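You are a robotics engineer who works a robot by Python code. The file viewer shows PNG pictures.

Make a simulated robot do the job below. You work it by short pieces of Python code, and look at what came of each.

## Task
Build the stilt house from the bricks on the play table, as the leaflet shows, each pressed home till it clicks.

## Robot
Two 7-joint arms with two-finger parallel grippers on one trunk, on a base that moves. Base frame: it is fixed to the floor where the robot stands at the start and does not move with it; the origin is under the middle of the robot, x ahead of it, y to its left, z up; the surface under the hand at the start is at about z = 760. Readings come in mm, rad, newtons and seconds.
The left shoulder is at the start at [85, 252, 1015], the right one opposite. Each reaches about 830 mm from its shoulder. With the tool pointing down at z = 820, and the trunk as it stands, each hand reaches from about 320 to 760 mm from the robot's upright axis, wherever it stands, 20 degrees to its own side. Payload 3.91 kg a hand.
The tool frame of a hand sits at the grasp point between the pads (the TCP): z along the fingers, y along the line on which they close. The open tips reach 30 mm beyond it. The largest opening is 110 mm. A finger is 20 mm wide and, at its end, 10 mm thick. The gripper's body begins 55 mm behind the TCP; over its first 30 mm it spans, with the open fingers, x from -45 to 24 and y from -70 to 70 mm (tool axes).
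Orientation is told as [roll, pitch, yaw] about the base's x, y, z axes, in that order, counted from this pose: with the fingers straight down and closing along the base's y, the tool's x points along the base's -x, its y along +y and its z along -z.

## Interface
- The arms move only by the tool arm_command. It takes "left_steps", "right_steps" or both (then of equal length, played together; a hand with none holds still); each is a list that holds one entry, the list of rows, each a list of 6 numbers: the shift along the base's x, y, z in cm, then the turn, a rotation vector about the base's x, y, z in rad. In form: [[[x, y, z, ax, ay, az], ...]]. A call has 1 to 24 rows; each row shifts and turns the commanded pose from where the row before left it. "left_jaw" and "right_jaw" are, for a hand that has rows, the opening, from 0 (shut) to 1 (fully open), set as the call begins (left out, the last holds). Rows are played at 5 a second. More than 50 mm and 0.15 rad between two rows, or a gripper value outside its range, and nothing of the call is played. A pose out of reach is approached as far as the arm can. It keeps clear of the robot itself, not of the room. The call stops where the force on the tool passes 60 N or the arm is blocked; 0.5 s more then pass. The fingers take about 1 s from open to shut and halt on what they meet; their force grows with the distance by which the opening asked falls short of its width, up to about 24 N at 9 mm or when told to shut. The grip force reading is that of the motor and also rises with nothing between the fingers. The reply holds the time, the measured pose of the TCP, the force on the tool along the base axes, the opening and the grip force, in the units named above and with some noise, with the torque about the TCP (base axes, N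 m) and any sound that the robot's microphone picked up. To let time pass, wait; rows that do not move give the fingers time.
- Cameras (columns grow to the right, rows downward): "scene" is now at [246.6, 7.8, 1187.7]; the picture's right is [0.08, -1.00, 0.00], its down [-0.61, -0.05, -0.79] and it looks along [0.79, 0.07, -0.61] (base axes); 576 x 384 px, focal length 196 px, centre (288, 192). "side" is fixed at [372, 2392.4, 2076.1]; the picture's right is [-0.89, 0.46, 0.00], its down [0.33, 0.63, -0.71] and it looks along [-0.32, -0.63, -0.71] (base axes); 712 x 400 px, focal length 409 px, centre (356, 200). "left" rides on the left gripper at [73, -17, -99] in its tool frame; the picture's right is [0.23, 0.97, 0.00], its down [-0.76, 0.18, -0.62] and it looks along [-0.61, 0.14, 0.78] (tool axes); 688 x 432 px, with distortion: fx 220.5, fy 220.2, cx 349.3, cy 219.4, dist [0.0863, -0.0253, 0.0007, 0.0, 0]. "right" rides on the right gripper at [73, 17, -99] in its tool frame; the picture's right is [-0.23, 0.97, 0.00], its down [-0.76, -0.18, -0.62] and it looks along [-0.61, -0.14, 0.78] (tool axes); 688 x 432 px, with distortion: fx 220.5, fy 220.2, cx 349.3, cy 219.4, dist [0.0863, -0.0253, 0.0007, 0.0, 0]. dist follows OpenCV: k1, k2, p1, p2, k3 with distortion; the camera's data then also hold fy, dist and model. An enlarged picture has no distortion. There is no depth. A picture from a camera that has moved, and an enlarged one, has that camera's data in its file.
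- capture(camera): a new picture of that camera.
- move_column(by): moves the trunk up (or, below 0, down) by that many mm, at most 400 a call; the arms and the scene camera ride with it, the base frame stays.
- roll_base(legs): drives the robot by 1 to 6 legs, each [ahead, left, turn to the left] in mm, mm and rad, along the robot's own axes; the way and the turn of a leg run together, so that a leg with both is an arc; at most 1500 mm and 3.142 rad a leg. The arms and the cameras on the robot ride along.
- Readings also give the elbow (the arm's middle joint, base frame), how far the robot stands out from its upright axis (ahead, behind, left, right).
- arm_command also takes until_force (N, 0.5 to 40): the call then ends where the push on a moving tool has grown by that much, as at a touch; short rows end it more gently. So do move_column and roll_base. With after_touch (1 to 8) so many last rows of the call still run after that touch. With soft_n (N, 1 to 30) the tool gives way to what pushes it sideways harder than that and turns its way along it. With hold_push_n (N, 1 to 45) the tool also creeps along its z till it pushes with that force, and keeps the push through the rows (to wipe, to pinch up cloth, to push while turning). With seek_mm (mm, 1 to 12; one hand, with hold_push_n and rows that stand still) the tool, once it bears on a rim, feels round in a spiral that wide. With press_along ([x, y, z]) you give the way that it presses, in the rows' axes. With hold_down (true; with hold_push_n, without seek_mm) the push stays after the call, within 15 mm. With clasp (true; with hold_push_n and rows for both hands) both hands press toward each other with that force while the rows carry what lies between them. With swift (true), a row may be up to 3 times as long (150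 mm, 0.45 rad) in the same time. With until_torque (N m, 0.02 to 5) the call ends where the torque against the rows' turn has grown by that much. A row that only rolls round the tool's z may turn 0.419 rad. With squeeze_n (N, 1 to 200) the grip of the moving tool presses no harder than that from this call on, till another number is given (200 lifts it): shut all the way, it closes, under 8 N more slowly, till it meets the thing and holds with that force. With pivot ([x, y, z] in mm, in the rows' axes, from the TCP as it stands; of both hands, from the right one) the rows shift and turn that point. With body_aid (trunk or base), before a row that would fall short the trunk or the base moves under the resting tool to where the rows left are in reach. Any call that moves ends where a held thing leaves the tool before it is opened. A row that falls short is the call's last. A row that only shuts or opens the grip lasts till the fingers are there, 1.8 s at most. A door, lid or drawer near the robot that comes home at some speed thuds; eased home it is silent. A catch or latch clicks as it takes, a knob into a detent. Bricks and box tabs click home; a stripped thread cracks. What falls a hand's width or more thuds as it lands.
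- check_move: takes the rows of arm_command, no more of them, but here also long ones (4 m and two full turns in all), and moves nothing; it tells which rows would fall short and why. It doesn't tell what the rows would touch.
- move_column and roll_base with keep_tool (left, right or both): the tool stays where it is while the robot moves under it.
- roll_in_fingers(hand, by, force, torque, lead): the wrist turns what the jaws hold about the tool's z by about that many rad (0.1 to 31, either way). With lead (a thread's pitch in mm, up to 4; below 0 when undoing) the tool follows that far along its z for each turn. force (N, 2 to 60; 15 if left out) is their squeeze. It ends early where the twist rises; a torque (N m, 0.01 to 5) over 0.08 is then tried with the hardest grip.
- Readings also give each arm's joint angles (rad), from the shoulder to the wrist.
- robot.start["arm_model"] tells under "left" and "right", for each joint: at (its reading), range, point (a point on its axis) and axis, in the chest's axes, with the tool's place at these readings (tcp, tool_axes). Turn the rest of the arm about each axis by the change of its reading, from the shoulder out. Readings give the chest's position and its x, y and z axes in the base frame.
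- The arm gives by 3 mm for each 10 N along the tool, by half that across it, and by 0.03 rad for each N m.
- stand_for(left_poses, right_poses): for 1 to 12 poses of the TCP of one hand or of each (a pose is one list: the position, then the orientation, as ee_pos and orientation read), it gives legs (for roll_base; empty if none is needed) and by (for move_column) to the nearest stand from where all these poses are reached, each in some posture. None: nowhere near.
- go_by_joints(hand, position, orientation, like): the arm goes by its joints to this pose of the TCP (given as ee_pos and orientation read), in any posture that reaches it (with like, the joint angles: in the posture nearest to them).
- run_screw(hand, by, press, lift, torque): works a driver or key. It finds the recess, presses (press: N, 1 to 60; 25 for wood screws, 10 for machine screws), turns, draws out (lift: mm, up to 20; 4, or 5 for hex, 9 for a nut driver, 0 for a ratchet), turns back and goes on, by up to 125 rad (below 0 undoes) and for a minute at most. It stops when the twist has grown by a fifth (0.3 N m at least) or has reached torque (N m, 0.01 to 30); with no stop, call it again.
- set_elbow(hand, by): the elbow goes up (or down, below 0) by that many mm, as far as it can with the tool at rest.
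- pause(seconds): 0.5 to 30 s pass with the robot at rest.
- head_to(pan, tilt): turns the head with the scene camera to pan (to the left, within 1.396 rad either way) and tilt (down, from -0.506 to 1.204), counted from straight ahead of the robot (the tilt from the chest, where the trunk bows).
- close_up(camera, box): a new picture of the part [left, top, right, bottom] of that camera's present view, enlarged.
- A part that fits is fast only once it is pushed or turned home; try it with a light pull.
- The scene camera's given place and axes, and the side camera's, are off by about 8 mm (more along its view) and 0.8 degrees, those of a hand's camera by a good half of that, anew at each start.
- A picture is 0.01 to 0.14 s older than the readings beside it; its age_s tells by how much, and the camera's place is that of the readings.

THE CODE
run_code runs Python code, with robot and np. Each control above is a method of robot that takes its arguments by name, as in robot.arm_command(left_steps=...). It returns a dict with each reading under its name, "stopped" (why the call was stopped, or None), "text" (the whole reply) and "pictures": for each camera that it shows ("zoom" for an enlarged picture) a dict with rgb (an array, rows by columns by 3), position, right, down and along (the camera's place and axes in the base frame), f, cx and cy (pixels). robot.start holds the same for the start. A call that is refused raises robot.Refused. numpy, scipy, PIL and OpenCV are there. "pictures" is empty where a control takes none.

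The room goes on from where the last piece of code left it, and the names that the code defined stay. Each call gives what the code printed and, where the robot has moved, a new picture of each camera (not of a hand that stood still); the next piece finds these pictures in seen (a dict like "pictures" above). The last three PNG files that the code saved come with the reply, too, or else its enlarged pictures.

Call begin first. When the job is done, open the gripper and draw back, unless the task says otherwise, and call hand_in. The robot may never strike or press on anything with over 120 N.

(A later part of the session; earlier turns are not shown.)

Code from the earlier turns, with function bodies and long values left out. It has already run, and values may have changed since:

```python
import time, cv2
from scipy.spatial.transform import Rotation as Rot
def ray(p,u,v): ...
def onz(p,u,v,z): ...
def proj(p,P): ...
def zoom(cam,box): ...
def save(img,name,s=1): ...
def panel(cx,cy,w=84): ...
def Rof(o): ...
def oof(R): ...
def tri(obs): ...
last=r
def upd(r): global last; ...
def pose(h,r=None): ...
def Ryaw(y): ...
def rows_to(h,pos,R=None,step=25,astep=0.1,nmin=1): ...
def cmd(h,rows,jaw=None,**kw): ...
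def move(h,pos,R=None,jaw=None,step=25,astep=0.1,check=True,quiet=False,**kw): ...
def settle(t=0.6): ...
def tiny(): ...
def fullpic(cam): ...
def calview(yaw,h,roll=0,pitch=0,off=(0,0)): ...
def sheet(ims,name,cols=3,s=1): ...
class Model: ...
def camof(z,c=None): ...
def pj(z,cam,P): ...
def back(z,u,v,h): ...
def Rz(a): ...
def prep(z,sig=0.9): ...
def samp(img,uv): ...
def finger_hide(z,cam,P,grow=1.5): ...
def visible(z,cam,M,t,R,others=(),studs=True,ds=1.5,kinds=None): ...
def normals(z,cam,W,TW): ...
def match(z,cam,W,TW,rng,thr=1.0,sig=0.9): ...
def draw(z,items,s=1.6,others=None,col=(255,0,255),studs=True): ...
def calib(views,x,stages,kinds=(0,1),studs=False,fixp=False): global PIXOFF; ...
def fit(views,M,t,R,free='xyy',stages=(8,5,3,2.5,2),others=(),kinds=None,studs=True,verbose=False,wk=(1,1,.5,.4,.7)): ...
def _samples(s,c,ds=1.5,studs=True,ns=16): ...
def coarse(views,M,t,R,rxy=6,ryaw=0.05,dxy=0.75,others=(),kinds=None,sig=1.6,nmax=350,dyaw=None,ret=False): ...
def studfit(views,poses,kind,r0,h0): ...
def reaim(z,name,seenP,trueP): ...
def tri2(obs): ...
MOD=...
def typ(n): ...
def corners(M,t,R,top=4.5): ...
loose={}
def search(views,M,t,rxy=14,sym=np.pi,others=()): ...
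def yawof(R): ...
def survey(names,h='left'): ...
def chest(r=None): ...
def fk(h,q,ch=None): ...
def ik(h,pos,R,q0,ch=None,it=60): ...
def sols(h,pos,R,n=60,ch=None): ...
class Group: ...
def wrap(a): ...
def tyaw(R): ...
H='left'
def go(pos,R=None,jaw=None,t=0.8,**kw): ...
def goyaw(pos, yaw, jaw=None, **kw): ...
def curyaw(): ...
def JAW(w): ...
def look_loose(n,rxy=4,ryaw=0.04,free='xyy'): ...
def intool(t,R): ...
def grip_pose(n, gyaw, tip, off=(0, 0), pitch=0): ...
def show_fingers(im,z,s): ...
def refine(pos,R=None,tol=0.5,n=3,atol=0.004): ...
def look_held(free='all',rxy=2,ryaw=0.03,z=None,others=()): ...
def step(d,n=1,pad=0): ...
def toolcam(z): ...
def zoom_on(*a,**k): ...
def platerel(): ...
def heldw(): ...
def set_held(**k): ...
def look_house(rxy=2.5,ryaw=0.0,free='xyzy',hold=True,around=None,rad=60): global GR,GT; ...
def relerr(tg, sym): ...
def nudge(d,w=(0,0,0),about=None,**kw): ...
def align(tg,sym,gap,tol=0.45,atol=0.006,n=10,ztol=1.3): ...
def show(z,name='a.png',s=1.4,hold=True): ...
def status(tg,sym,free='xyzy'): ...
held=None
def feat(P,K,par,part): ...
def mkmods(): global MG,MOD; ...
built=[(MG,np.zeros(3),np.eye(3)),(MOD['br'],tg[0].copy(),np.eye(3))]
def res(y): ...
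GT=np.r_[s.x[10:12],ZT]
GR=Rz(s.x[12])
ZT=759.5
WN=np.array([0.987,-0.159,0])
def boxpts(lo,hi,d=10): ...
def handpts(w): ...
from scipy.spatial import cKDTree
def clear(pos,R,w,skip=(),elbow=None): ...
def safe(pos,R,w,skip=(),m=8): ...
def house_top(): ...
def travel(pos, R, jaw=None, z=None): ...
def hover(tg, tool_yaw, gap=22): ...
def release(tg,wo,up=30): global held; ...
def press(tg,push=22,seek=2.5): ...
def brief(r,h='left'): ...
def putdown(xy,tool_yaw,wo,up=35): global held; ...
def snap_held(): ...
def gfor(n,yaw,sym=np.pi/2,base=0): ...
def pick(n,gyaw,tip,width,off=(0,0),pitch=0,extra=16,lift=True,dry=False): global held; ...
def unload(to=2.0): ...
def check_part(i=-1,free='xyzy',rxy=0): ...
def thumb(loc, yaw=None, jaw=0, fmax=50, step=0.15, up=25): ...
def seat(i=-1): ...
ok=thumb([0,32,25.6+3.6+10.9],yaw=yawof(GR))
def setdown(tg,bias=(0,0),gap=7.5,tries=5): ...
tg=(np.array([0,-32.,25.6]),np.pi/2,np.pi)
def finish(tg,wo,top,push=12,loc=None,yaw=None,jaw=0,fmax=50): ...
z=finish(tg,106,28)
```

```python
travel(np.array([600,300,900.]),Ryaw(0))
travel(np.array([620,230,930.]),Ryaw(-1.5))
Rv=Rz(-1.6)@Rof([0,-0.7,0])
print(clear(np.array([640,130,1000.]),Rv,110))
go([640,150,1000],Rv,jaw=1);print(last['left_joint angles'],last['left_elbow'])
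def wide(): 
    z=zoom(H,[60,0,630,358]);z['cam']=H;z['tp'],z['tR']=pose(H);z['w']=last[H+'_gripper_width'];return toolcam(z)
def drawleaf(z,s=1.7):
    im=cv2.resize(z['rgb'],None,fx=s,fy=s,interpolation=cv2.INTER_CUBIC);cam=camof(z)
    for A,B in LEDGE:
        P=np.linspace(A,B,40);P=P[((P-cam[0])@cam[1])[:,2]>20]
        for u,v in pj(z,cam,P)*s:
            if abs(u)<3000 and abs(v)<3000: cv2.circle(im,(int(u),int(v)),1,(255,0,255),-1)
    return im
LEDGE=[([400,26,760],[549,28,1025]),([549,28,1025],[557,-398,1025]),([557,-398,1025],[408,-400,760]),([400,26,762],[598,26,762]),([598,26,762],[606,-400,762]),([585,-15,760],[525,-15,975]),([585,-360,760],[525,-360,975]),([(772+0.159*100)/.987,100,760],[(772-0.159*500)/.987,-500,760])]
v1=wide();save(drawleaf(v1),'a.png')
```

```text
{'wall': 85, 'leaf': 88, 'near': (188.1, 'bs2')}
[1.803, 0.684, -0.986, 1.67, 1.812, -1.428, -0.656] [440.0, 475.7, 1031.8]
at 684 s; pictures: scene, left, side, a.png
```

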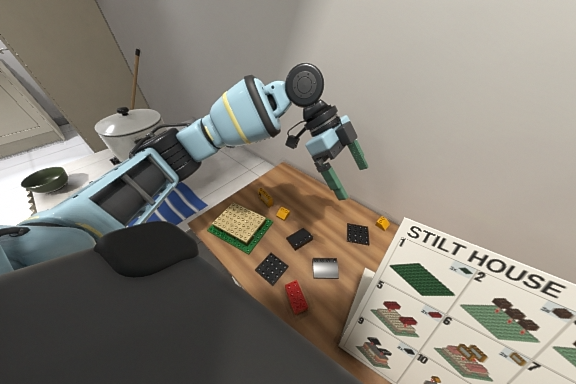

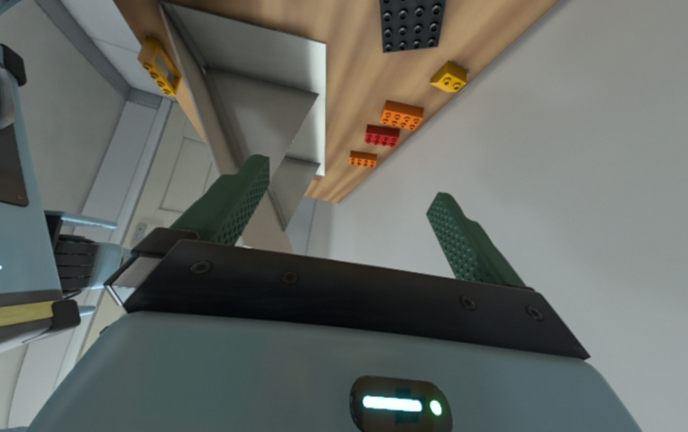

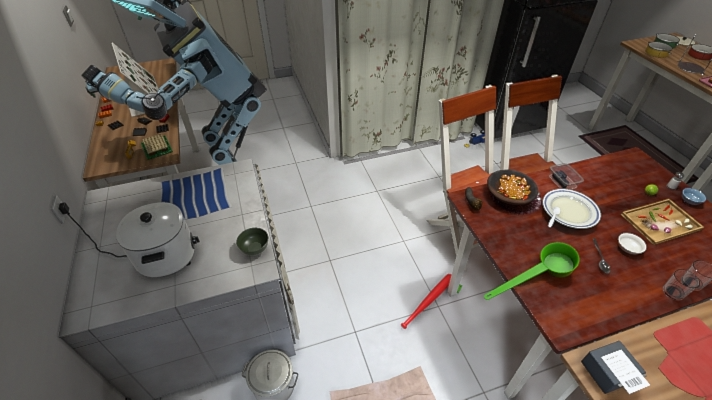

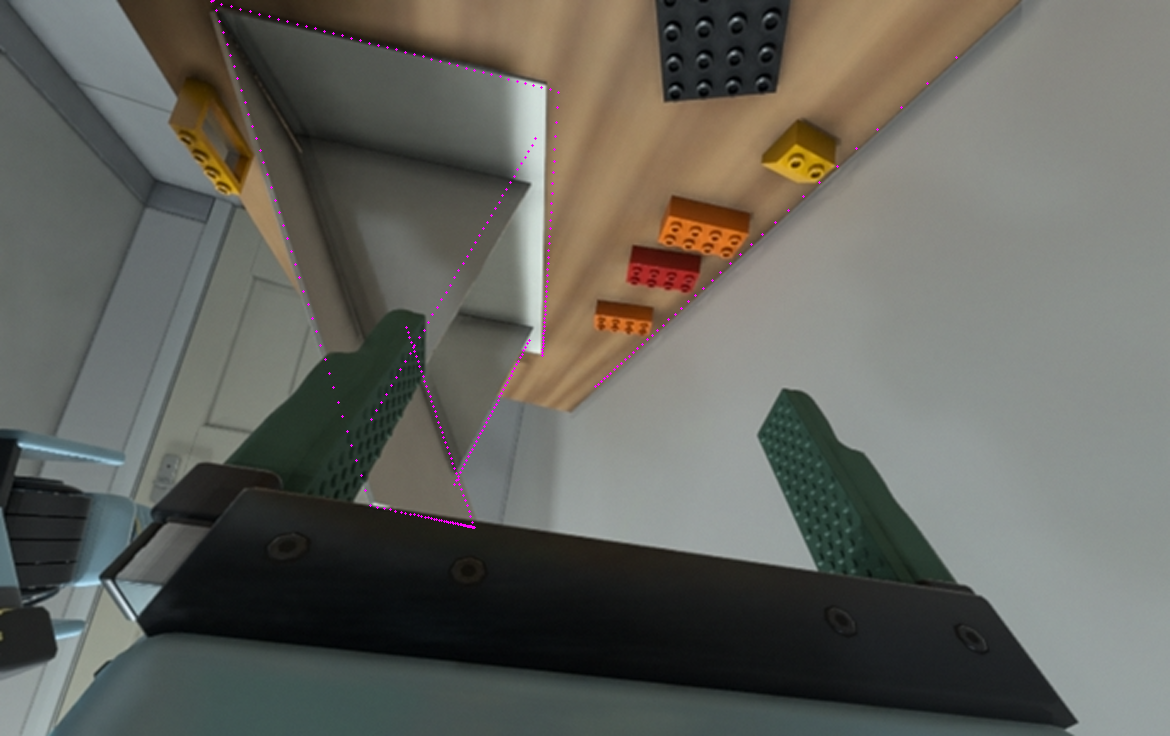

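```python
ims=[]
for n,t0,y0 in (('or2',[722,-51],1.585),('red2',[708,-117],1.68),('or1',[690,-222],1.7),('ys2',[754,28],-1.8)):
    M=MOD[typ(n)];t=np.r_[t0,ZT];z=zoom_on(H,corners(M,t,Rz(y0)),margin=6)
    t,R=coarse([z],M,t,Rz(y0),12 if n=='or1' else 6,0.25 if n=='or1' else 0.06,dxy=1.2);t,R=fit([z],M,t,R,verbose=True);loose[n]=(M,t,R);ims.append(draw(z,[loose[n]],1))
sheet(ims,'a.png',4,0.55)
for k,uv in dict(sup1=(529,184),sup2=(532,326),base1=(547,83),base2=(541,353),tb1=(1020,3),tb2=(571,411),win2=(205,130)).items(): print(k,back(v1,uv[0]/1.7,uv[1]/1.7,ZT+(20 if k=='win2' else 2)),back(v1,uv[0]/1.7,uv[1]/1.7,ZT)@WN)
zs=zoom('side',[130,20,350,190]);zs['cam']='side';save(zs['rgb'],'b.png',2);print(zs['rgb'].shape)
sdz=dict(seen['side']);sdz['cam']='side'
for k,uv in dict(corner=(329,157),corner2=(291,76),door=(185,92),counter=(252,160)).items(): print(k,back(sdz,*uv,0 if k!='counter' else 700))
print(last['text'])
```

```text
fit [721.59 -51.01 759.5 ] [0.   0.   1.58] n 404 med px 0.34
fit [ 707.56 -115.9   759.5 ] [0.   0.   1.68] n 326 med px 0.56
fit [ 692.75 -221.98  759.5 ] [0.   0.   1.71] n 295 med px 0.56
fit [754.22  28.49 759.5 ] [ 0.   0.  -1.8] n 163 med px 0.43
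sup1 [580.95 -57.6  761.5 ] 582.6299811522467
sup2 [ 588.22 -308.75  761.5 ] 630.0890376158294
base1 [590.71  29.49 761.5 ] 578.3894799104405
base2 [ 603.22 -393.28  761.5 ] 658.551592025738
tb1 [803.03 127.43 761.5 ] 773.8213564894677
tb2 [ 676.19 -670.77  761.5 ] 775.5633674026496
win2 [350.75 -57.64 779.5 ] 338.0186763519243
(400, 712, 3)
corner [-623.55   11.2     0.  ]
corner2 [ -831.82 -1372.45     0.  ]
door [  202.04 -1551.28     0.  ]
counter [ 83.32 649.33 700.  ]
time: 684.0
left_ee_pos: [641.0, 148.8, 1000.4]
left_orientation: [-0.003, -0.701, -1.597]
left_force: [-0.7, -0.5, 0.0]
left_mean force: [-0.28, 0.0, -0.03]
left_moment: [0.01, 0.0, 0.01]
left_gripper_width: 109.7
left_finger_force: 0.0
left_joint angles: [1.803, 0.684, -0.986, 1.67, 1.812, -1.428, -0.656]
left_elbow: [440.0, 475.7, 1031.8]
right_ee_pos: [353.8, -350.2, 1181.4]
right_orientation: [0.005, -0.604, -0.004]
right_force: [-0.2, -0.5, 0.8]
right_mean force: [0.22, 0.18, 0.0]
right_moment: [0.0, -0.01, -0.03]
right_gripper_width: 109.9
right_finger_force: 0.0
right_joint angles: [1.998, 1.663, -0.244, 2.41, -1.037, 1.92, -2.255]
right_elbow: [150.2, -554.4, 1124.2]
trunk travel left (down, up): [-359.0, 155.0]
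robot x, y, heading: [102.5, 32.4, 0.001]
stands out: [611.0, 304.0, 523.0, 656.0]
chest position: [154.7, 31.8, 1103.5]
chest axes: [[0.8642, -0.0012, -0.5031], [0.0014, 1.0, 0.0], [0.5031, -0.0007, 0.8642]]
head pan, tilt: [0.602, 0.801]
at 684 s; pictures: a.png, b.png
```

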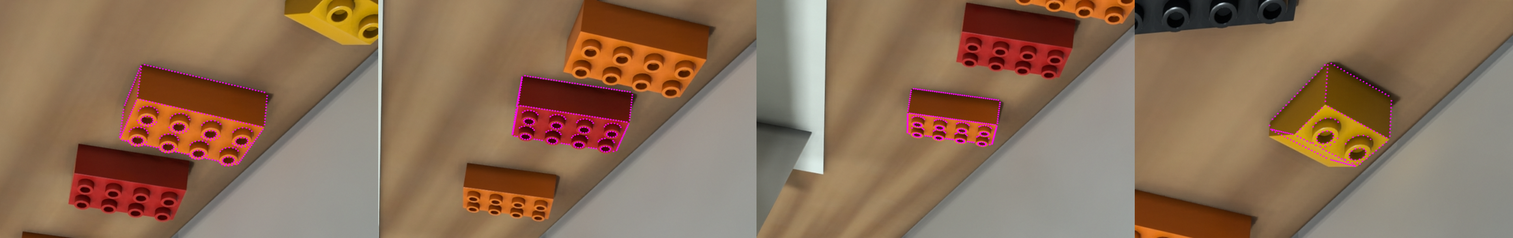

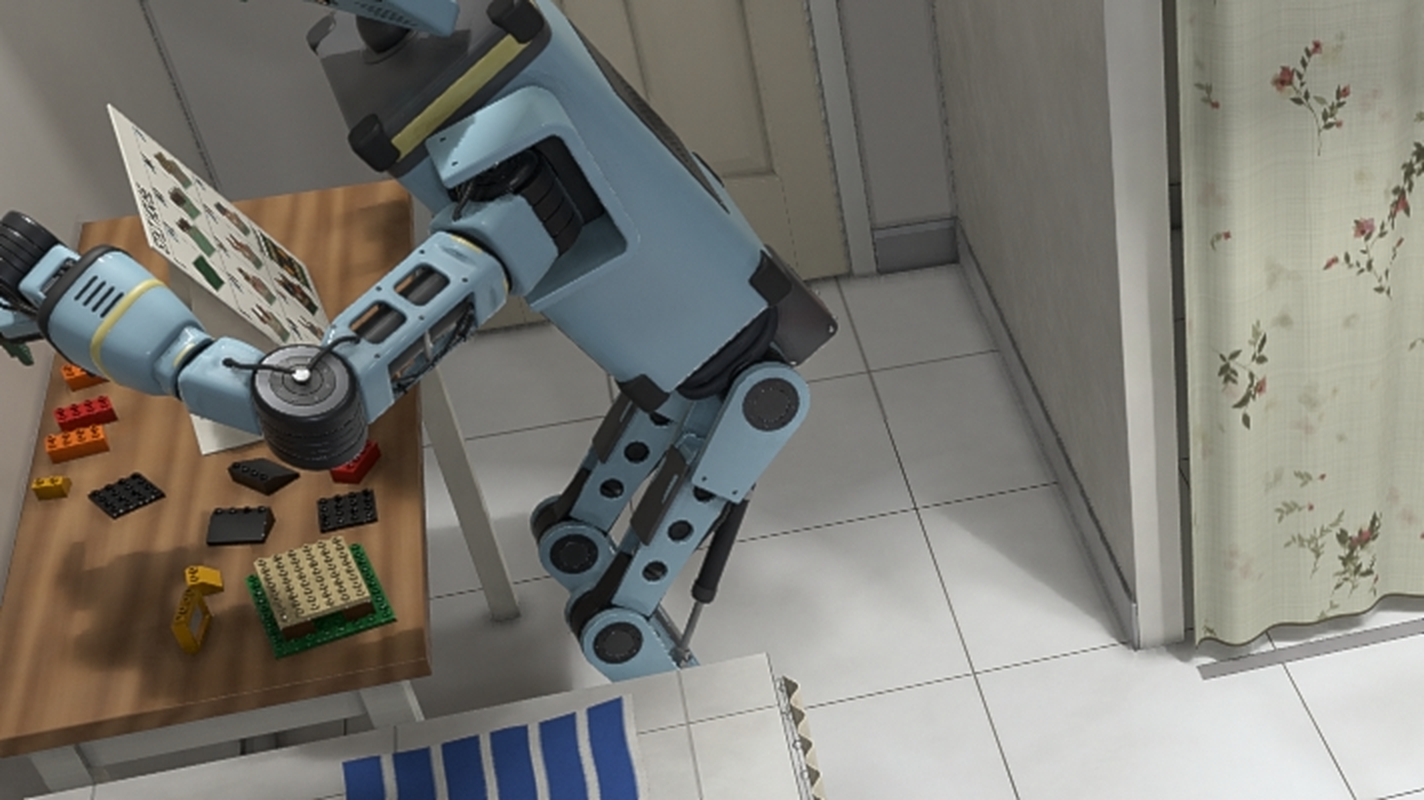

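```python
def backy(z,u,v,y):
    o,Rc=camof(z);d=Rc@np.array([(u-z['cx'])/z['f'],(v-z['cy'])/z['f'],1]);return o+d*(y-o[1])/d[1]
for y in (170,220):
    print(y,'knee',backy(zs,309,320,y),'hip',backy(zs,385,201,y),'belly',backy(zs,262,152,y),'belly2',backy(zs,312,195,y),'chest',backy(zs,177,70,y),'rknee',backy(zs,287,276,y-260))
WD=774
LP=[np.array([400,28,760])+a_*np.array([149,1,265])+b_*np.array([9,-426,0]) for a_,b_ in [(lambda m:(m[0].ravel()[:,None],m[1].ravel()[:,None]))(np.meshgrid(np.linspace(0,1,80),np.linspace(0,1,110)))]]
a_,b_=[m.ravel()[:,None] for m in np.meshgrid(np.linspace(0,1,60),np.linspace(0,1,50))]
for y,x in ((-57,0),(-62,0),(-308,6),(-313,6)): LP.append(np.array([405+x,y,760])+a_*np.array([120,0,215])+(1-a_)*b_*np.array([178,0,0]))
LP.append(np.array([400,29,763])+a_*np.array([192,0,0])+b_*np.array([12,-424,0]));LT=cKDTree(np.vstack(LP))
for n in ('or2','red2','or1'):
    for off in (10,18):
      for dg in (0,-0.1):
        print(n,off,dg,[(pt,)+tuple(clear(*grip_pose(n,-np.pi/2+dg,8,(0,off),pt),46,(n,)).values())[:2] for pt in (-0.05,-0.1,-0.15,-0.2,-0.25)])
def chest_at(bx,by,hd,up):
    tl=0.609-up*0.085/80;c=np.array([68.5-up*15/80,0,1026+up]);return np.array([bx,by,0])+Rz(hd)@c,Rz(hd)@Rot.from_rotvec([0,tl,0]).as_matrix()
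def armclear(q,ch):
    p,R,pts,ax=fk('left',q,ch);el=pts[3];sh=pts[1];wr=p+R@[0,0,-190];s=np.linspace(0,1,20)[:,None]
    F=wr+s*(el-wr);rad=np.interp(s[:,0],[0,0.15,0.4,0.7,1],[45,55,66,55,65]);U=el+s*(sh-el)
    return min((LT.query(F)[0]-rad).min(),(LT.query(U)[0]-60).min()),(WD-F@WN-rad).min(),el
p,Rt=grip_pose('or1',-np.pi/2-0.1,8,(0,15),-0.12)
for bx,by,hd,up in ((150,-100,-0.4,150),(150,-100,-0.4,230),(150,-150,-0.6,150),(150,-150,-0.6,230),(130,-150,-0.8,150),(130,-150,-0.8,230),(150,-200,-0.16,230),(180,-200,-0.16,230),(150,-250,-0.4,230)):
    ch=chest_at(bx,by,hd,up);so=[(armclear(q,ch),m,q) for m,q,e in sols('left',p,Rt,40,ch) if q[4]>0 and q[1]<1.6 and m>0.05]
    so.sort(key=lambda s:-s[0][0]);print(bx,by,hd,up,[(round(s[0][0]),round(s[0][1]),s[0][2].round(),s[2]) for s in so[:1]],[(round(s[0][0]),round(s[0][2][2])) for s in so[1::2]])
```

```text
170 knee [195.21 170.   426.68] hip [-72.02 170.   721.25] belly [188.31 170.   928.32] belly2 [102.63 170.   788.5 ] chest [ 308.94  170.   1153.44] rknee [198.28 -90.   405.4 ]
220 knee [199.19 220.   463.79] hip [-62.03 220.   751.73] belly [192.44 220.   954.14] belly2 [108.69 220.   817.46] chest [ 310.35  220.   1174.19] rknee [201.78 -40.   439.05]
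or2 10 0 [(-0.05, 11, 45), (-0.1, 15, 39), (-0.15, 20, 33), (-0.2, 24, 28), (-0.25, 29, 23)]
or2 10 -0.1 [(-0.05, 17, 43), (-0.1, 22, 37), (-0.15, 27, 32), (-0.2, 31, 26), (-0.25, 36, 21)]
or2 18 0 [(-0.05, 19, 37), (-0.1, 23, 31), (-0.15, 28, 25), (-0.2, 32, 20), (-0.25, 37, 15)]
or2 18 -0.1 [(-0.05, 25, 36), (-0.1, 30, 30), (-0.15, 34, 24), (-0.2, 39, 19), (-0.25, 44, 14)]
red2 10 0 [(-0.05, 8, 61), (-0.1, 13, 59), (-0.15, 17, 57), (-0.2, 21, 53), (-0.25, 26, 45)]
red2 10 -0.1 [(-0.05, 15, 52), (-0.1, 19, 49), (-0.15, 23, 46), (-0.2, 28, 44), (-0.25, 32, 43)]
red2 18 0 [(-0.05, 16, 59), (-0.1, 20, 57), (-0.15, 25, 54), (-0.2, 29, 46), (-0.25, 34, 38)]
red2 18 -0.1 [(-0.05, 22, 49), (-0.1, 27, 46), (-0.15, 31, 45), (-0.2, 36, 44), (-0.25, 40, 38)]
or1 10 0 [(-0.05, 4, 28), (-0.1, 8, 24), (-0.15, 13, 21), (-0.2, 17, 19), (-0.25, 21, 17)]
or1 10 -0.1 [(-0.05, 10, 34), (-0.1, 14, 32), (-0.15, 19, 31), (-0.2, 23, 31), (-0.25, 28, 30)]
or1 18 0 [(-0.05, 12, 23), (-0.1, 16, 20), (-0.15, 20, 19), (-0.2, 25, 16), (-0.25, 29, 15)]
or1 18 -0.1 [(-0.05, 18, 31), (-0.1, 22, 30), (-0.15, 26, 30), (-0.2, 31, 30), (-0.25, 35, 22)]
150 -100 -0.4 150 [(29, 50, array([ 623.,   16., 1176.]), array([ 2.11,  0.18, -2.29,  1.46,  1.62, -0.89,  1.71]))] [(29, 1164), (-18, 953), (-28, 932)]
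150 -100 -0.4 230 [(23, 50, array([ 595.,  -10., 1200.]), array([ 1.85,  0.07, -2.4 ,  1.2 ,  1.68, -0.77,  1.61]))] [(22, 1192), (-3, 1084), (-55, 983), (-56, 1001)]
150 -150 -0.6 150 [(45, 36, array([ 671.,   -6., 1202.]), array([ 2.22,  0.56, -2.44,  1.83,  1.39, -0.83,  1.95]))] [(45, 1155), (-23, 960), (-31, 929), (-36, 915)]
150 -150 -0.6 230 [(41, 42, array([ 657.,   -2., 1199.]), array([ 1.83,  0.56, -2.27,  1.6 ,  1.27, -0.85,  1.88]))] [(23, 1094), (-25, 1027), (-42, 991), (-60, 961)]
130 -150 -0.8 150 [(46, 36, array([ 679.,   42., 1138.]), array([ 1.94,  1.05, -2.05,  1.95,  1.17, -1.11,  1.88]))] [(15, 1065), (-33, 981), (-34, 961), (-49, 899)]
130 -150 -0.8 230 [(45, 36, array([ 672.,   -3., 1199.]), array([ 1.8 ,  0.87, -2.24,  1.73,  1.15, -0.87,  1.94]))] [(38, 1144), (17, 1071), (-27, 1020), (-52, 972)]
150 -200 -0.16 230 [(13, 50, array([ 556.,  -40., 1213.]), array([ 1.9 , -0.03, -2.51,  1.21,  1.79, -0.67,  1.41]))] [(11, 1203), (-55, 1031), (-55, 1018), (-56, 986)]
180 -200 -0.16 230 [(23, 50, array([ 588.,  -33., 1219.]), array([ 1.92, -0.01, -2.48,  1.34,  1.64, -0.68,  1.59]))] [(14, 1160), (-54, 1006), (-54, 988), (-55, 973)]
150 -250 -0.4 230 [(34, 49, array([ 622.,  -40., 1231.]), array([ 1.96,  0.44, -2.5 ,  1.61,  1.35, -0.66,  1.77]))] [(-4, 1088), (-54, 990), (-55, 1003), (-56, 1026)]
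at 684 s; pictures: none, as the robot has not moved
```

```python
go([620,280,960],Rz(-1.0)@Rof([0,-0.3,0]));go([630,280,900],Rz(-0.2)@Rof([0,-0.15,0]),jaw=JAW(46))
r=upd(robot.move_column(by=70,keep_tool='left'));print(r['stopped'],r['left_ee_pos'],r['left_joint angles'],r['left_elbow'],r['chest position'])
r=upd(robot.roll_base(legs=[[0,-162,0]],keep_tool='left'));print(r['stopped'],r['robot x, y, heading'],r['left_ee_pos'],r['left_joint angles'],r['left_elbow'])
r=upd(robot.roll_base(legs=[[0,0,-0.5]],keep_tool='left'));print(r['stopped'],r['robot x, y, heading'],r['left_ee_pos'],r['left_joint angles'],r['left_elbow'])
```

```text
None [629.9, 277.3, 898.7] [1.63, 0.827, -1.33, 1.768, 1.234, -1.487, 0.71] [392.0, 503.8, 1084.4] [137.5, 29.1, 1173.9]
None [100.0, -132.9, -0.001] [629.9, 279.6, 898.7] [1.578, 1.112, -1.262, 1.637, 1.342, -1.386, 0.307] [319.9, 407.9, 1104.8]
None [100.3, -132.0, -0.494] [627.2, 280.3, 899.0] [1.4, 1.986, -1.466, 1.962, 1.573, -0.941, 0.298] [344.7, 383.3, 1229.7]
at 700 s; pictures: scene, right, left, side
```

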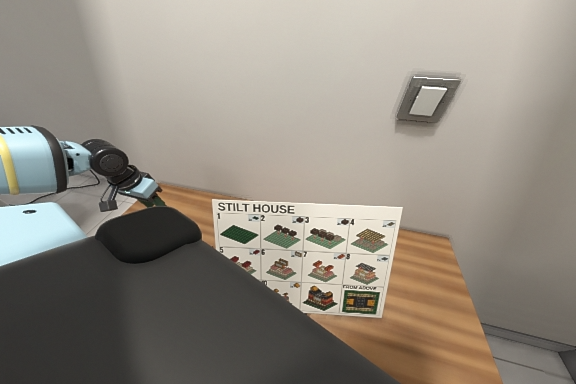

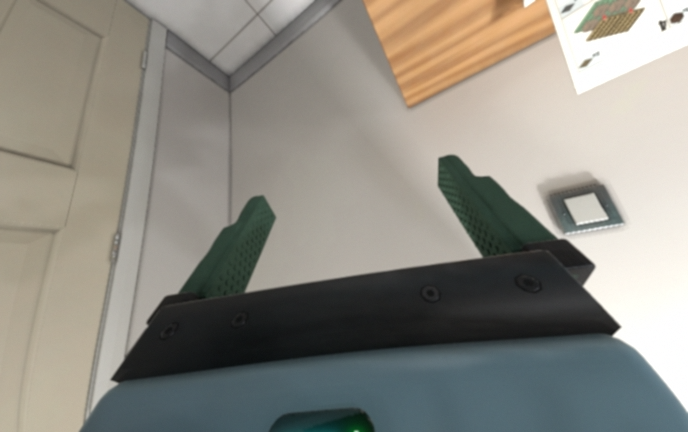

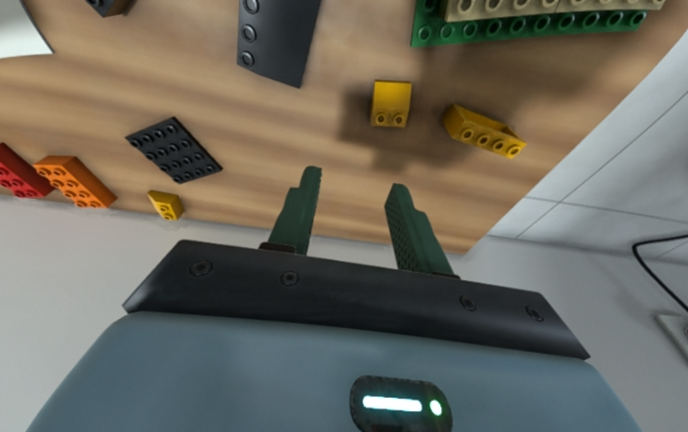

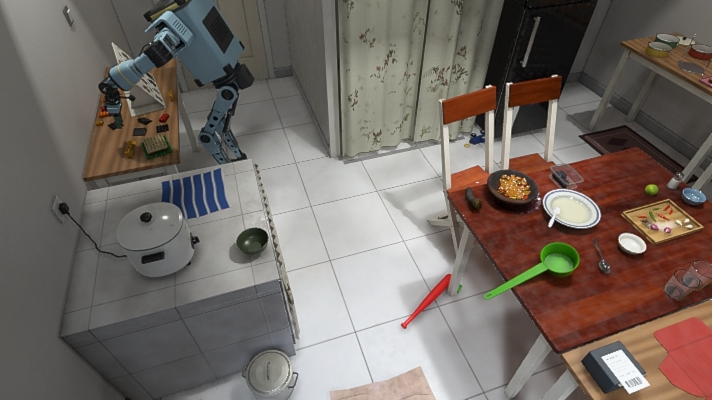

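```python
def armnow():
    c=armclear(last['left_joint angles'],chest());p,R=pose(H);d=clear(p,R,last[H+'_gripper_width'])
    print('p',p,'q',last['left_joint angles'],'elbow',last['left_elbow'],'arm-leaf',round(c[0]),'arm-wall',round(c[1]),d);return c
go([670,130,860],Rz(-0.2)@Rof([0,-0.15,0]));armnow()
r=upd(robot.roll_base(legs=[[66,36,0]],keep_tool='left'));settle();print(r['stopped'],r['robot x, y, heading']);armnow()
upd(robot.head_to(pan=0.55,tilt=0.8))
zs=zoom('side',[80,0,300,190]);save(zs['rgb'],'a.png',1.6)
```

```text
p [671.2 131.6 860. ] q [1.356, 1.6, -1.339, 1.991, 1.311, -1.091, 0.763] elbow [448.2, 346.8, 1161.8] arm-leaf 100 arm-wall 117 {'wall': 93, 'leaf': 82, 'near': (58.5, 'bp2')}
None [173.9, -132.8, -0.498]
p [671.8 132.8 859. ] q [1.288, 1.742, -1.386, 2.253, 1.192, -1.019, 0.941] elbow [488.7, 366.3, 1189.8] arm-leaf 102 arm-wall 116 {'wall': 93, 'leaf': 84, 'near': (57.5, 'bp2')}
at 707 s; pictures: scene, right, left, side, a.png
```

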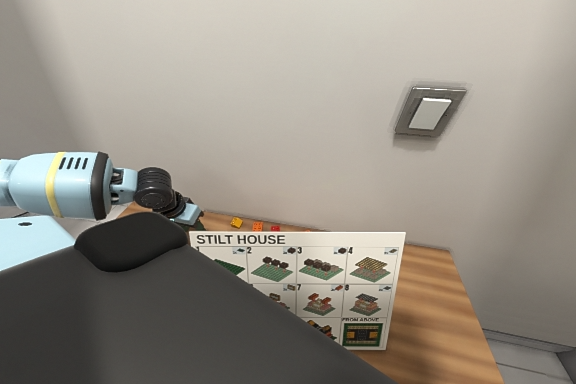

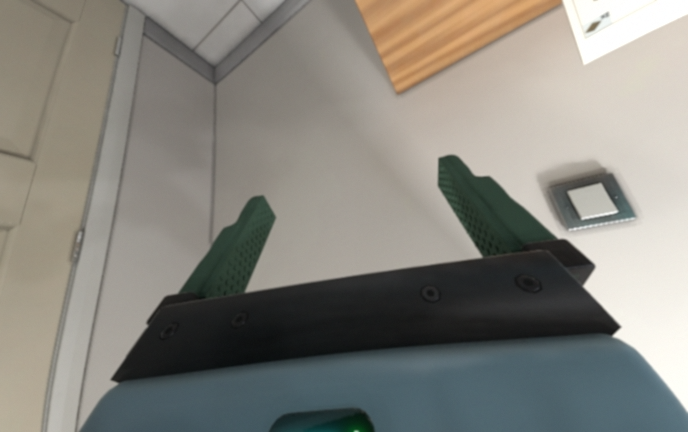

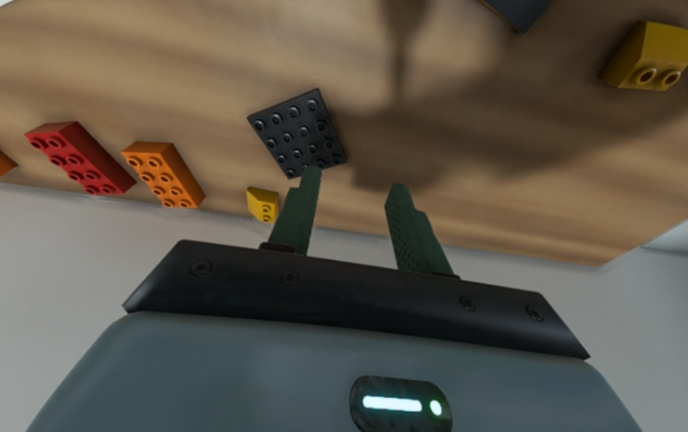

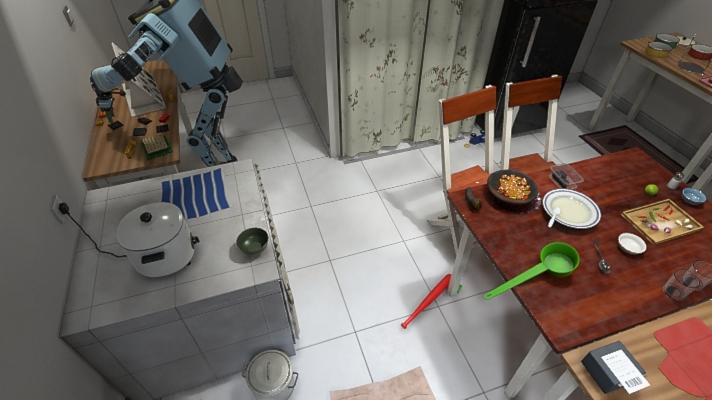

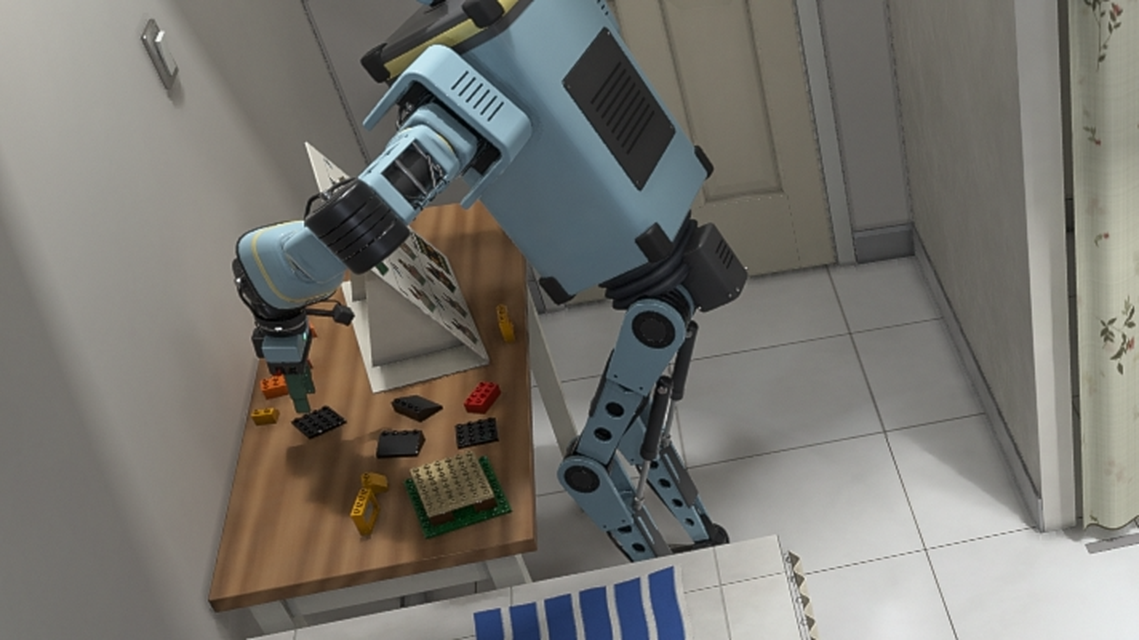

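```python
def slide(pos,R=None,jaw=None,seg=40,m=18):
    p0,R0_=pose(H);R=R0_ if R is None else R;w=Rot.from_matrix(R@R0_.T).as_rotvec();n=int(max(1,np.ceil(np.linalg.norm(pos-p0)/seg),np.ceil(np.linalg.norm(w)/0.25)))
    for k in range(1,n+1):
        pk=p0+(pos-p0)*k/n;Rk=Rot.from_rotvec(w*k/n).as_matrix()@R0_
        safe(pk,Rk,last[H+'_gripper_width'],m=14)
        q=ik(H,pk,Rk,last['left_joint angles']);c=armclear(q,chest())
        if min(c[:2])<m: armnow();raise RuntimeError('arm too near %s'%(c,))
        go(pk,Rk,jaw,t=0.5,step=12,until_force=8)
    armnow()
def grab(n,gyaw,tip,width,off=(0,0),pitch=0,wo=46,squeeze=200):
    global held
    M=loose[n][0];look_loose(n,5,0.05);z=look_loose(n,2.5,0.02,'xyzy')
    p,Rt=grip_pose(n,gyaw,tip,off,pitch);print(safe(p,Rt,wo,(n,)));go(np.r_[p[:2],pose(H)[0][2]],Rt,t=0.5,until_force=6)
    go(p+[0,0,max(0,7-tip)],Rt,step=6,until_force=6,t=0.5)
    for i in range(4):
        z=look_loose(n,2.5,0.01,'xyzy');p,Rt=grip_pose(n,gyaw,tip,off,pitch);d=p-pose(H)[0]
        if np.linalg.norm(d[:2])<1.5 and abs(d[2])<0.8 or i==3: break
        r=nudge(d*0.9,until_force=3,step=1.5);settle(0.5)
    print('grip offset',d);armnow()
    cmd(H,[[0]*6]*2,jaw=0,squeeze_n=squeeze);settle(0.8);brief(last)
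    if abs(last[H+'_gripper_width']-width)>4: raise RuntimeError('odd width')
    held=dict(n=n,M=M);held['t'],held['R']=intool(*loose[n][1:]);del loose[n];snap_held();held['t'][1]=0
a=dict(n='or2',gyaw=-np.pi/2-0.06,tip=7,off=(0,13),pitch=-0.14)
p,Rt=grip_pose(**a)
slide(np.array([700,60,838.]),Rt);slide(np.r_[p[:2],836],Rt)
z=look_loose('or2',5,0.05);save(show_fingers(draw(z,[loose['or2']],1),z,1),'a.png')
```

```text
p [701.7  61.1 838. ] q [1.3, 1.457, -1.33, 2.147, 1.122, -1.203, 1.229] elbow [551.3, 325.5, 1132.8] arm-leaf 76 arm-wall 73 {'wall': 46, 'leaf': 57, 'near': (35.0, 'ys2')}
p [705.  -49.4 837.2] q [1.381, 1.124, -1.325, 2.07, 1.058, -1.403, 1.417] elbow [609.7, 247.3, 1080.1] arm-leaf 45 arm-wall 54 {'wall': 26, 'leaf': 41, 'near': (23.5, 'or2')}
fit [721.3  -48.82 759.5 ] [0.   0.   1.59] n 408 med px 0.69
at 721 s; pictures: scene, left, side, a.png
```

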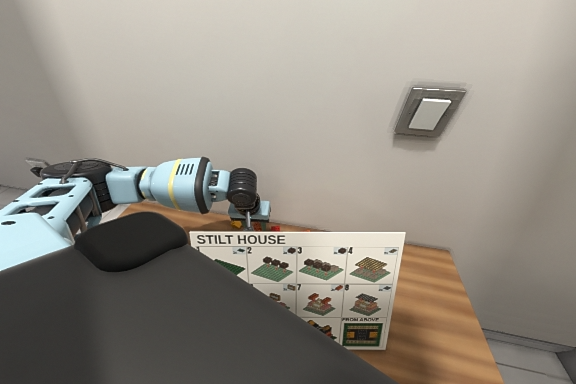

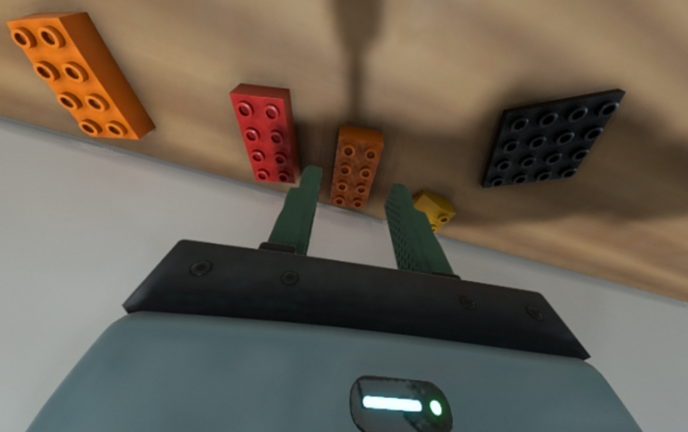

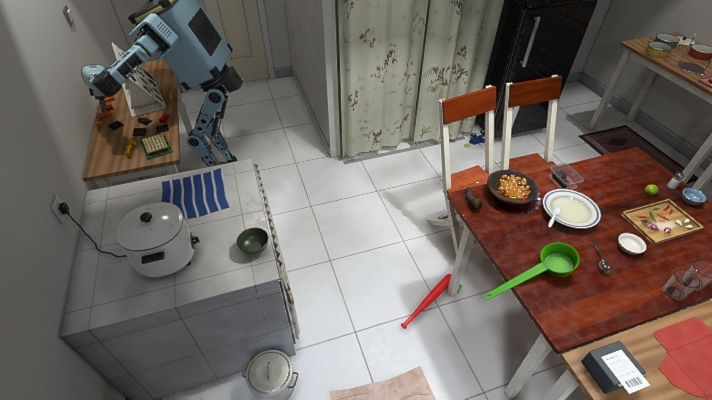

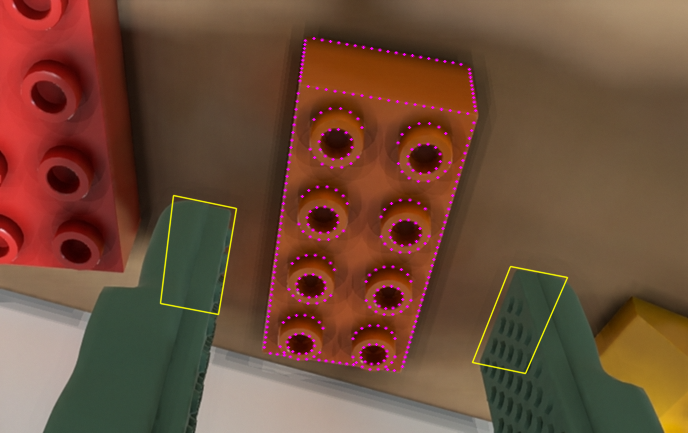

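```python
r=upd(robot.set_elbow(hand='left',by=70));settle();armnow()
grab(**a,width=31.4)
nudge([-2,0,42],step=8,until_force=6);settle(0.5);z=set_held(rxy=3,ryaw=0.03);armnow()
slide(np.array([690,110,845.]))
z=putdown([715,400],-0.1,46);armnow();save(draw(z,[loose['or2']],1),'a.png')
```

```text
p [705.  -49.3 837.2] q [1.951, 1.107, -1.995, 2.077, 1.164, -1.175, 1.539] elbow [636.2, 231.3, 1147.2] arm-leaf 59 arm-wall 53 {'wall': 26, 'leaf': 41, 'near': (23.9, 'or2')}
fit [721.43 -48.81 759.5 ] [0.   0.   1.59] n 358 med px 0.7
fit [719.97 -49.16 761.72] [0.   0.   1.58] n 412 med px 0.38
{'wall': 28, 'leaf': 29, 'near': (13.4, 'red2')}
fit [720.43 -49.89 760.03] [0.   0.   1.58] n 391 med px 0.46
fit [719.82 -49.82 761.59] [0.   0.   1.59] n 359 med px 0.45
grip offset [ 1.24 -0.02 -0.3 ]
p [701.4 -49.8 798.6] q [1.859, 1.07, -2.007, 2.025, 1.087, -1.107, 1.562] elbow [636.8, 219.8, 1129.6] arm-leaf 50 arm-wall 57 {'wall': 30, 'leaf': 28, 'near': (6.2, 'or2')}
left p [701.4 -49.8 798.6] o [0.0, -0.145, -0.054] F [-0.1, 0.0, -0.2] w 30.7 gf 23.5 
held [-12.62  -0.18  39.42] [-0.0002, 0.0072, 1.5179]
p [698.9 -48.3 838.5] q [1.948, 1.114, -1.988, 2.1, 1.157, -1.183, 1.543] elbow [632.4, 234.6, 1145.7] arm-leaf 55 arm-wall 59 {'wall': 32, 'leaf': 35, 'near': (36.2, 'red2')}
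p [689.3 109.9 845.7] q [1.916, 1.627, -1.967, 2.194, 1.147, -1.127, 1.124] elbow [514.6, 355.3, 1153.6] arm-leaf 94 arm-wall 94 {'wall': 67, 'leaf': 58, 'near': (44.2, 'bp2')}
down at [713.21 400.26 758.88]
fit [714.47 401.16 759.5 ] [0.   0.   1.48] n 410 med px 0.63
p [696.6 403.2 833.1] q [1.995, 2.016, -2.025, 1.587, 1.557, -0.983, -0.026] elbow [390.6, 394.5, 1154.3] arm-leaf 192 arm-wall 133 {'wall': 110, 'leaf': 334, 'near': (19.7, 'or2')}
at 757 s; pictures: scene, left, side, a.png
```

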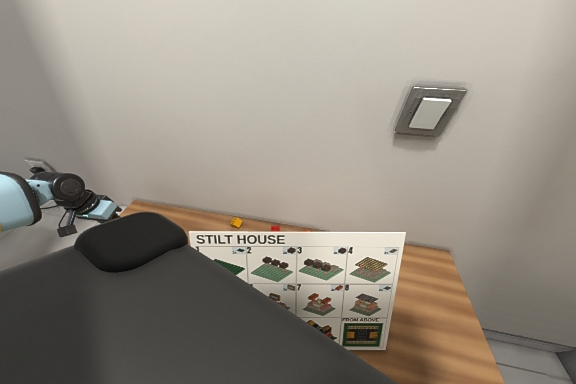

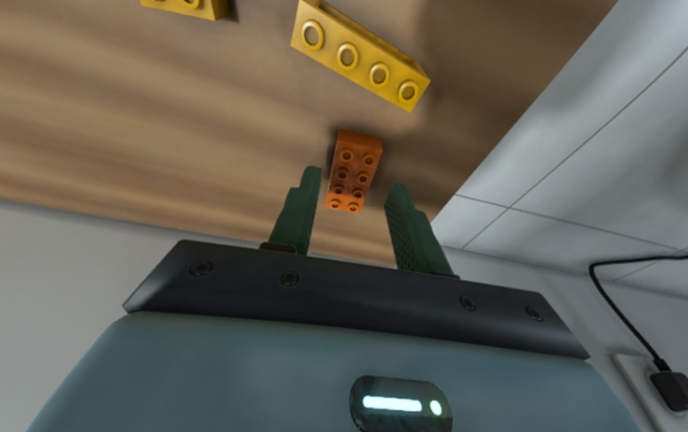

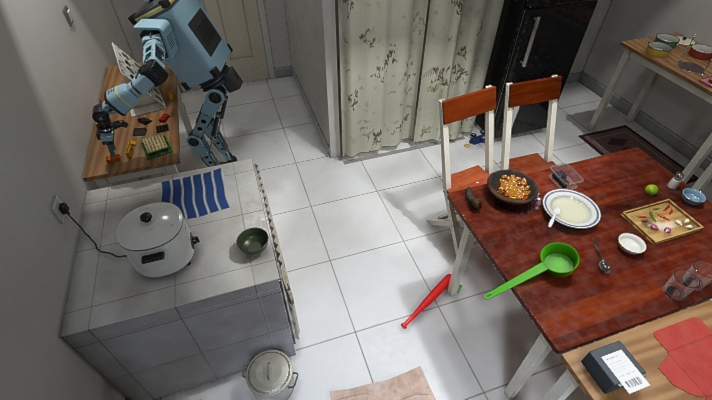

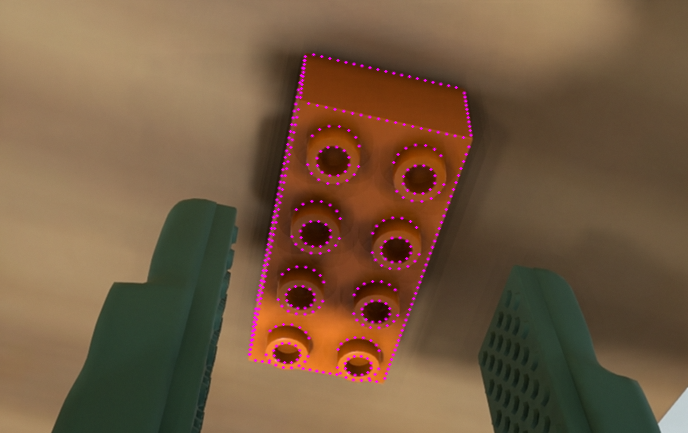

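```python
a=dict(n='red2',gyaw=-np.pi/2-0.1,tip=7,off=(0,15),pitch=-0.15)
p,Rt=grip_pose(**a)
travel(np.array([690,110,850.]),Rt,JAW(50));slide(np.array([697,20,838.]),Rt);slide(np.r_[p[:2],836],Rt)
grab(**a,width=31.4,wo=50)
nudge([-2,0,42],step=8,until_force=6);settle(0.5);z=set_held(rxy=3,ryaw=0.03);armnow()
slide(np.array([692,0,842.]));slide(np.array([690,110,845.]))
z=putdown([680,212],-0.1,46);armnow();save(draw(z,[loose['red2']],1),'a.png')
```

```text
p [695.   18.4 837.7] q [1.957, 1.326, -2.019, 2.166, 1.121, -1.162, 1.47] elbow [589.8, 291.6, 1147.3] arm-leaf 58 arm-wall 72 {'wall': 43, 'leaf': 42, 'near': (36.0, 'bp2')}
p [ 686.9 -117.8  833.4] q [1.916, 0.892, -1.953, 2.023, 1.171, -1.229, 1.747] elbow [662.1, 170.6, 1139.8] arm-leaf 52 arm-wall 56 {'wall': 29, 'leaf': 45, 'near': (20.5, 'red2')}
fit [ 704.27 -115.    759.5 ] [0.   0.   1.68] n 366 med px 0.53
fit [ 704.74 -115.02  758.75] [0.   0.   1.68] n 362 med px 0.49
{'wall': 31, 'leaf': 44, 'near': (44.3, 'or1')}
fit [ 705.24 -114.44  760.18] [0.   0.   1.68] n 273 med px 0.58
fit [ 706.81 -114.41  759.58] [0.   0.   1.68] n 359 med px 0.59
fit [ 705.8  -113.79  759.63] [0.   0.   1.68] n 362 med px 0.58
grip offset [ 0.41  0.13 -0.3 ]
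p [ 686.  -115.6  796.6] q [1.833, 0.866, -1.967, 1.97, 1.098, -1.176, 1.765] elbow [663.9, 159.1, 1120.7] arm-leaf 44 arm-wall 57 {'wall': 31, 'leaf': 43, 'near': (7.8, 'red2')}
left p [ 686.  -115.6  796.6] o [0.006, -0.15, 0.009] F [-0.3, -0.4, -0.4] w 30.7 gf 23.8 
held [-14.09  -0.34  39.89] [-0.0031, -0.0019, 1.5637]
p [ 684.1 -114.5  839.4] q [1.922, 0.904, -1.946, 2.047, 1.173, -1.244, 1.756] elbow [658.3, 169.1, 1139.3] arm-leaf 51 arm-wall 59 {'wall': 33, 'leaf': 40, 'near': (69.9, 'or1')}
p [694.5  -0.3 841.8] q [1.929, 1.271, -1.977, 2.168, 1.124, -1.197, 1.52] elbow [601.6, 279.5, 1149.0] arm-leaf 53 arm-wall 72 {'wall': 41, 'leaf': 34, 'near': (40.6, 'ys2')}
p [690.  110.8 844.8] q [1.895, 1.62, -1.953, 2.196, 1.131, -1.138, 1.199] elbow [515.1, 351.7, 1156.5] arm-leaf 92 arm-wall 94 {'wall': 63, 'leaf': 56, 'near': (43.1, 'bp2')}
down at [680.04 211.56 760.74]
fit [678.81 212.1  759.5 ] [0.   0.   1.46] n 407 med px 0.36
p [660.2 215.2 830.6] q [1.913, 1.932, -2.018, 2.154, 1.182, -1.019, 0.73] elbow [417.9, 390.6, 1157.8] arm-leaf 162 arm-wall 139 {'wall': 116, 'leaf': 149, 'near': (17.3, 'red2')}
at 817 s; pictures: scene, left, side, a.png
```

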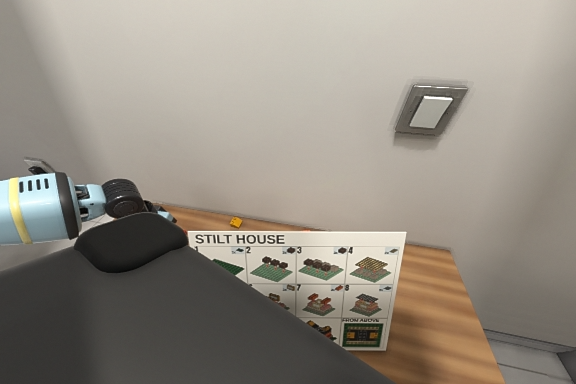

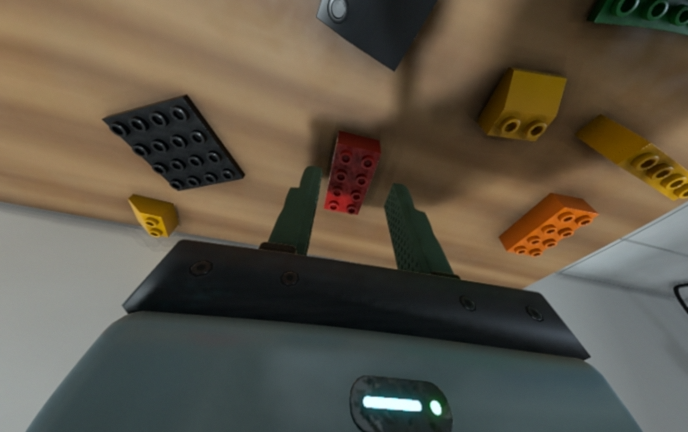

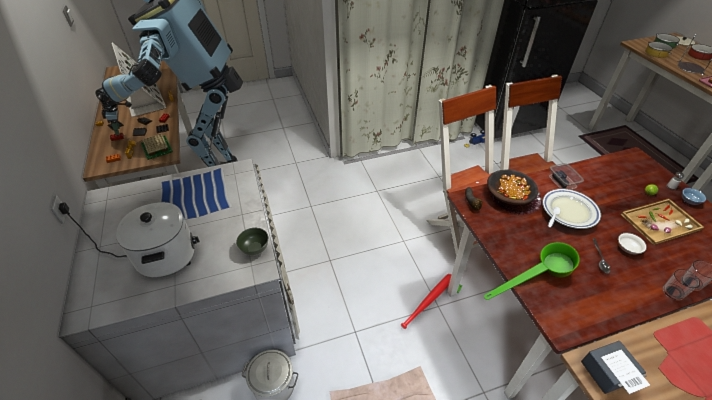

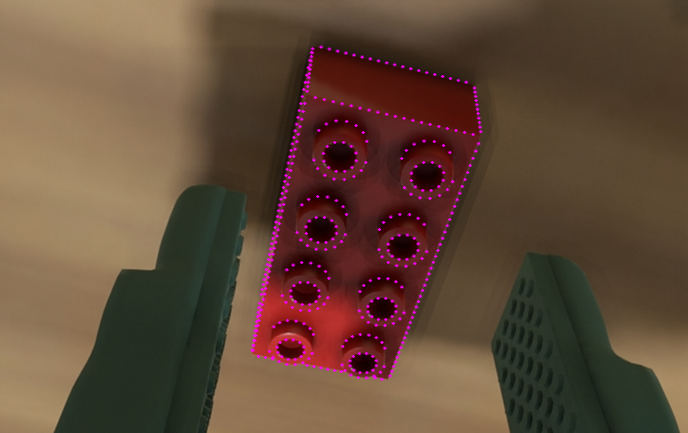

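```python
a=dict(n='or1',gyaw=-np.pi/2-0.16,tip=7,off=(0,17),pitch=-0.12)
p,Rt=grip_pose(**a);print(clear(p,Rt,52,('or1',)),clear(p+[0,0,30],Rt,52,('or1',)))
travel(np.array([690,110,850.]),Rt,JAW(52));slide(np.array([695,20,836.]),Rt);slide(np.array([686,-115,830.]),Rt)
r=upd(robot.set_elbow(hand='left',by=30));settle();armnow()
slide(np.r_[p[:2],828],Rt,seg=30)
z=look_loose('or1',6,0.06);save(show_fingers(draw(z,[loose['or1']],1),z,1),'a.png')
```

```text
{'wall': 27, 'leaf': 37, 'near': (185.7, 'ys2')} {'wall': 27, 'leaf': 34, 'near': (199.4, 'ys2')}
p [693.5  21.5 836.5] q [1.981, 1.33, -2.04, 2.157, 1.164, -1.157, 1.415] elbow [589.0, 292.2, 1151.2] arm-leaf 61 arm-wall 69 {'wall': 45, 'leaf': 46, 'near': (35.1, 'bp2')}
p [ 687.2 -113.7  831.4] q [1.897, 0.913, -1.925, 2.018, 1.197, -1.227, 1.686] elbow [663.3, 173.0, 1131.4] arm-leaf 55 arm-wall 52 {'wall': 30, 'leaf': 44, 'near': (57.2, 'or1')}
p [ 687.3 -114.9  831.1] q [2.053, 0.866, -2.119, 2.019, 1.244, -1.119, 1.73] elbow [667.8, 159.1, 1162.9] arm-leaf 59 arm-wall 50 {'wall': 29, 'leaf': 45, 'near': (55.9, 'or1')}
p [ 672.1 -225.2  828.2] q [1.991, 0.548, -2.021, 1.81, 1.328, -1.161, 1.824] elbow [681.5, 50.0, 1151.1] arm-leaf 46 arm-wall 38 {'wall': 27, 'leaf': 33, 'near': (16.6, 'or1')}
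fit [ 690.5  -220.33  759.5 ] [0.   0.   1.72] n 359 med px 0.53
at 847 s; pictures: scene, left, side, a.png
```

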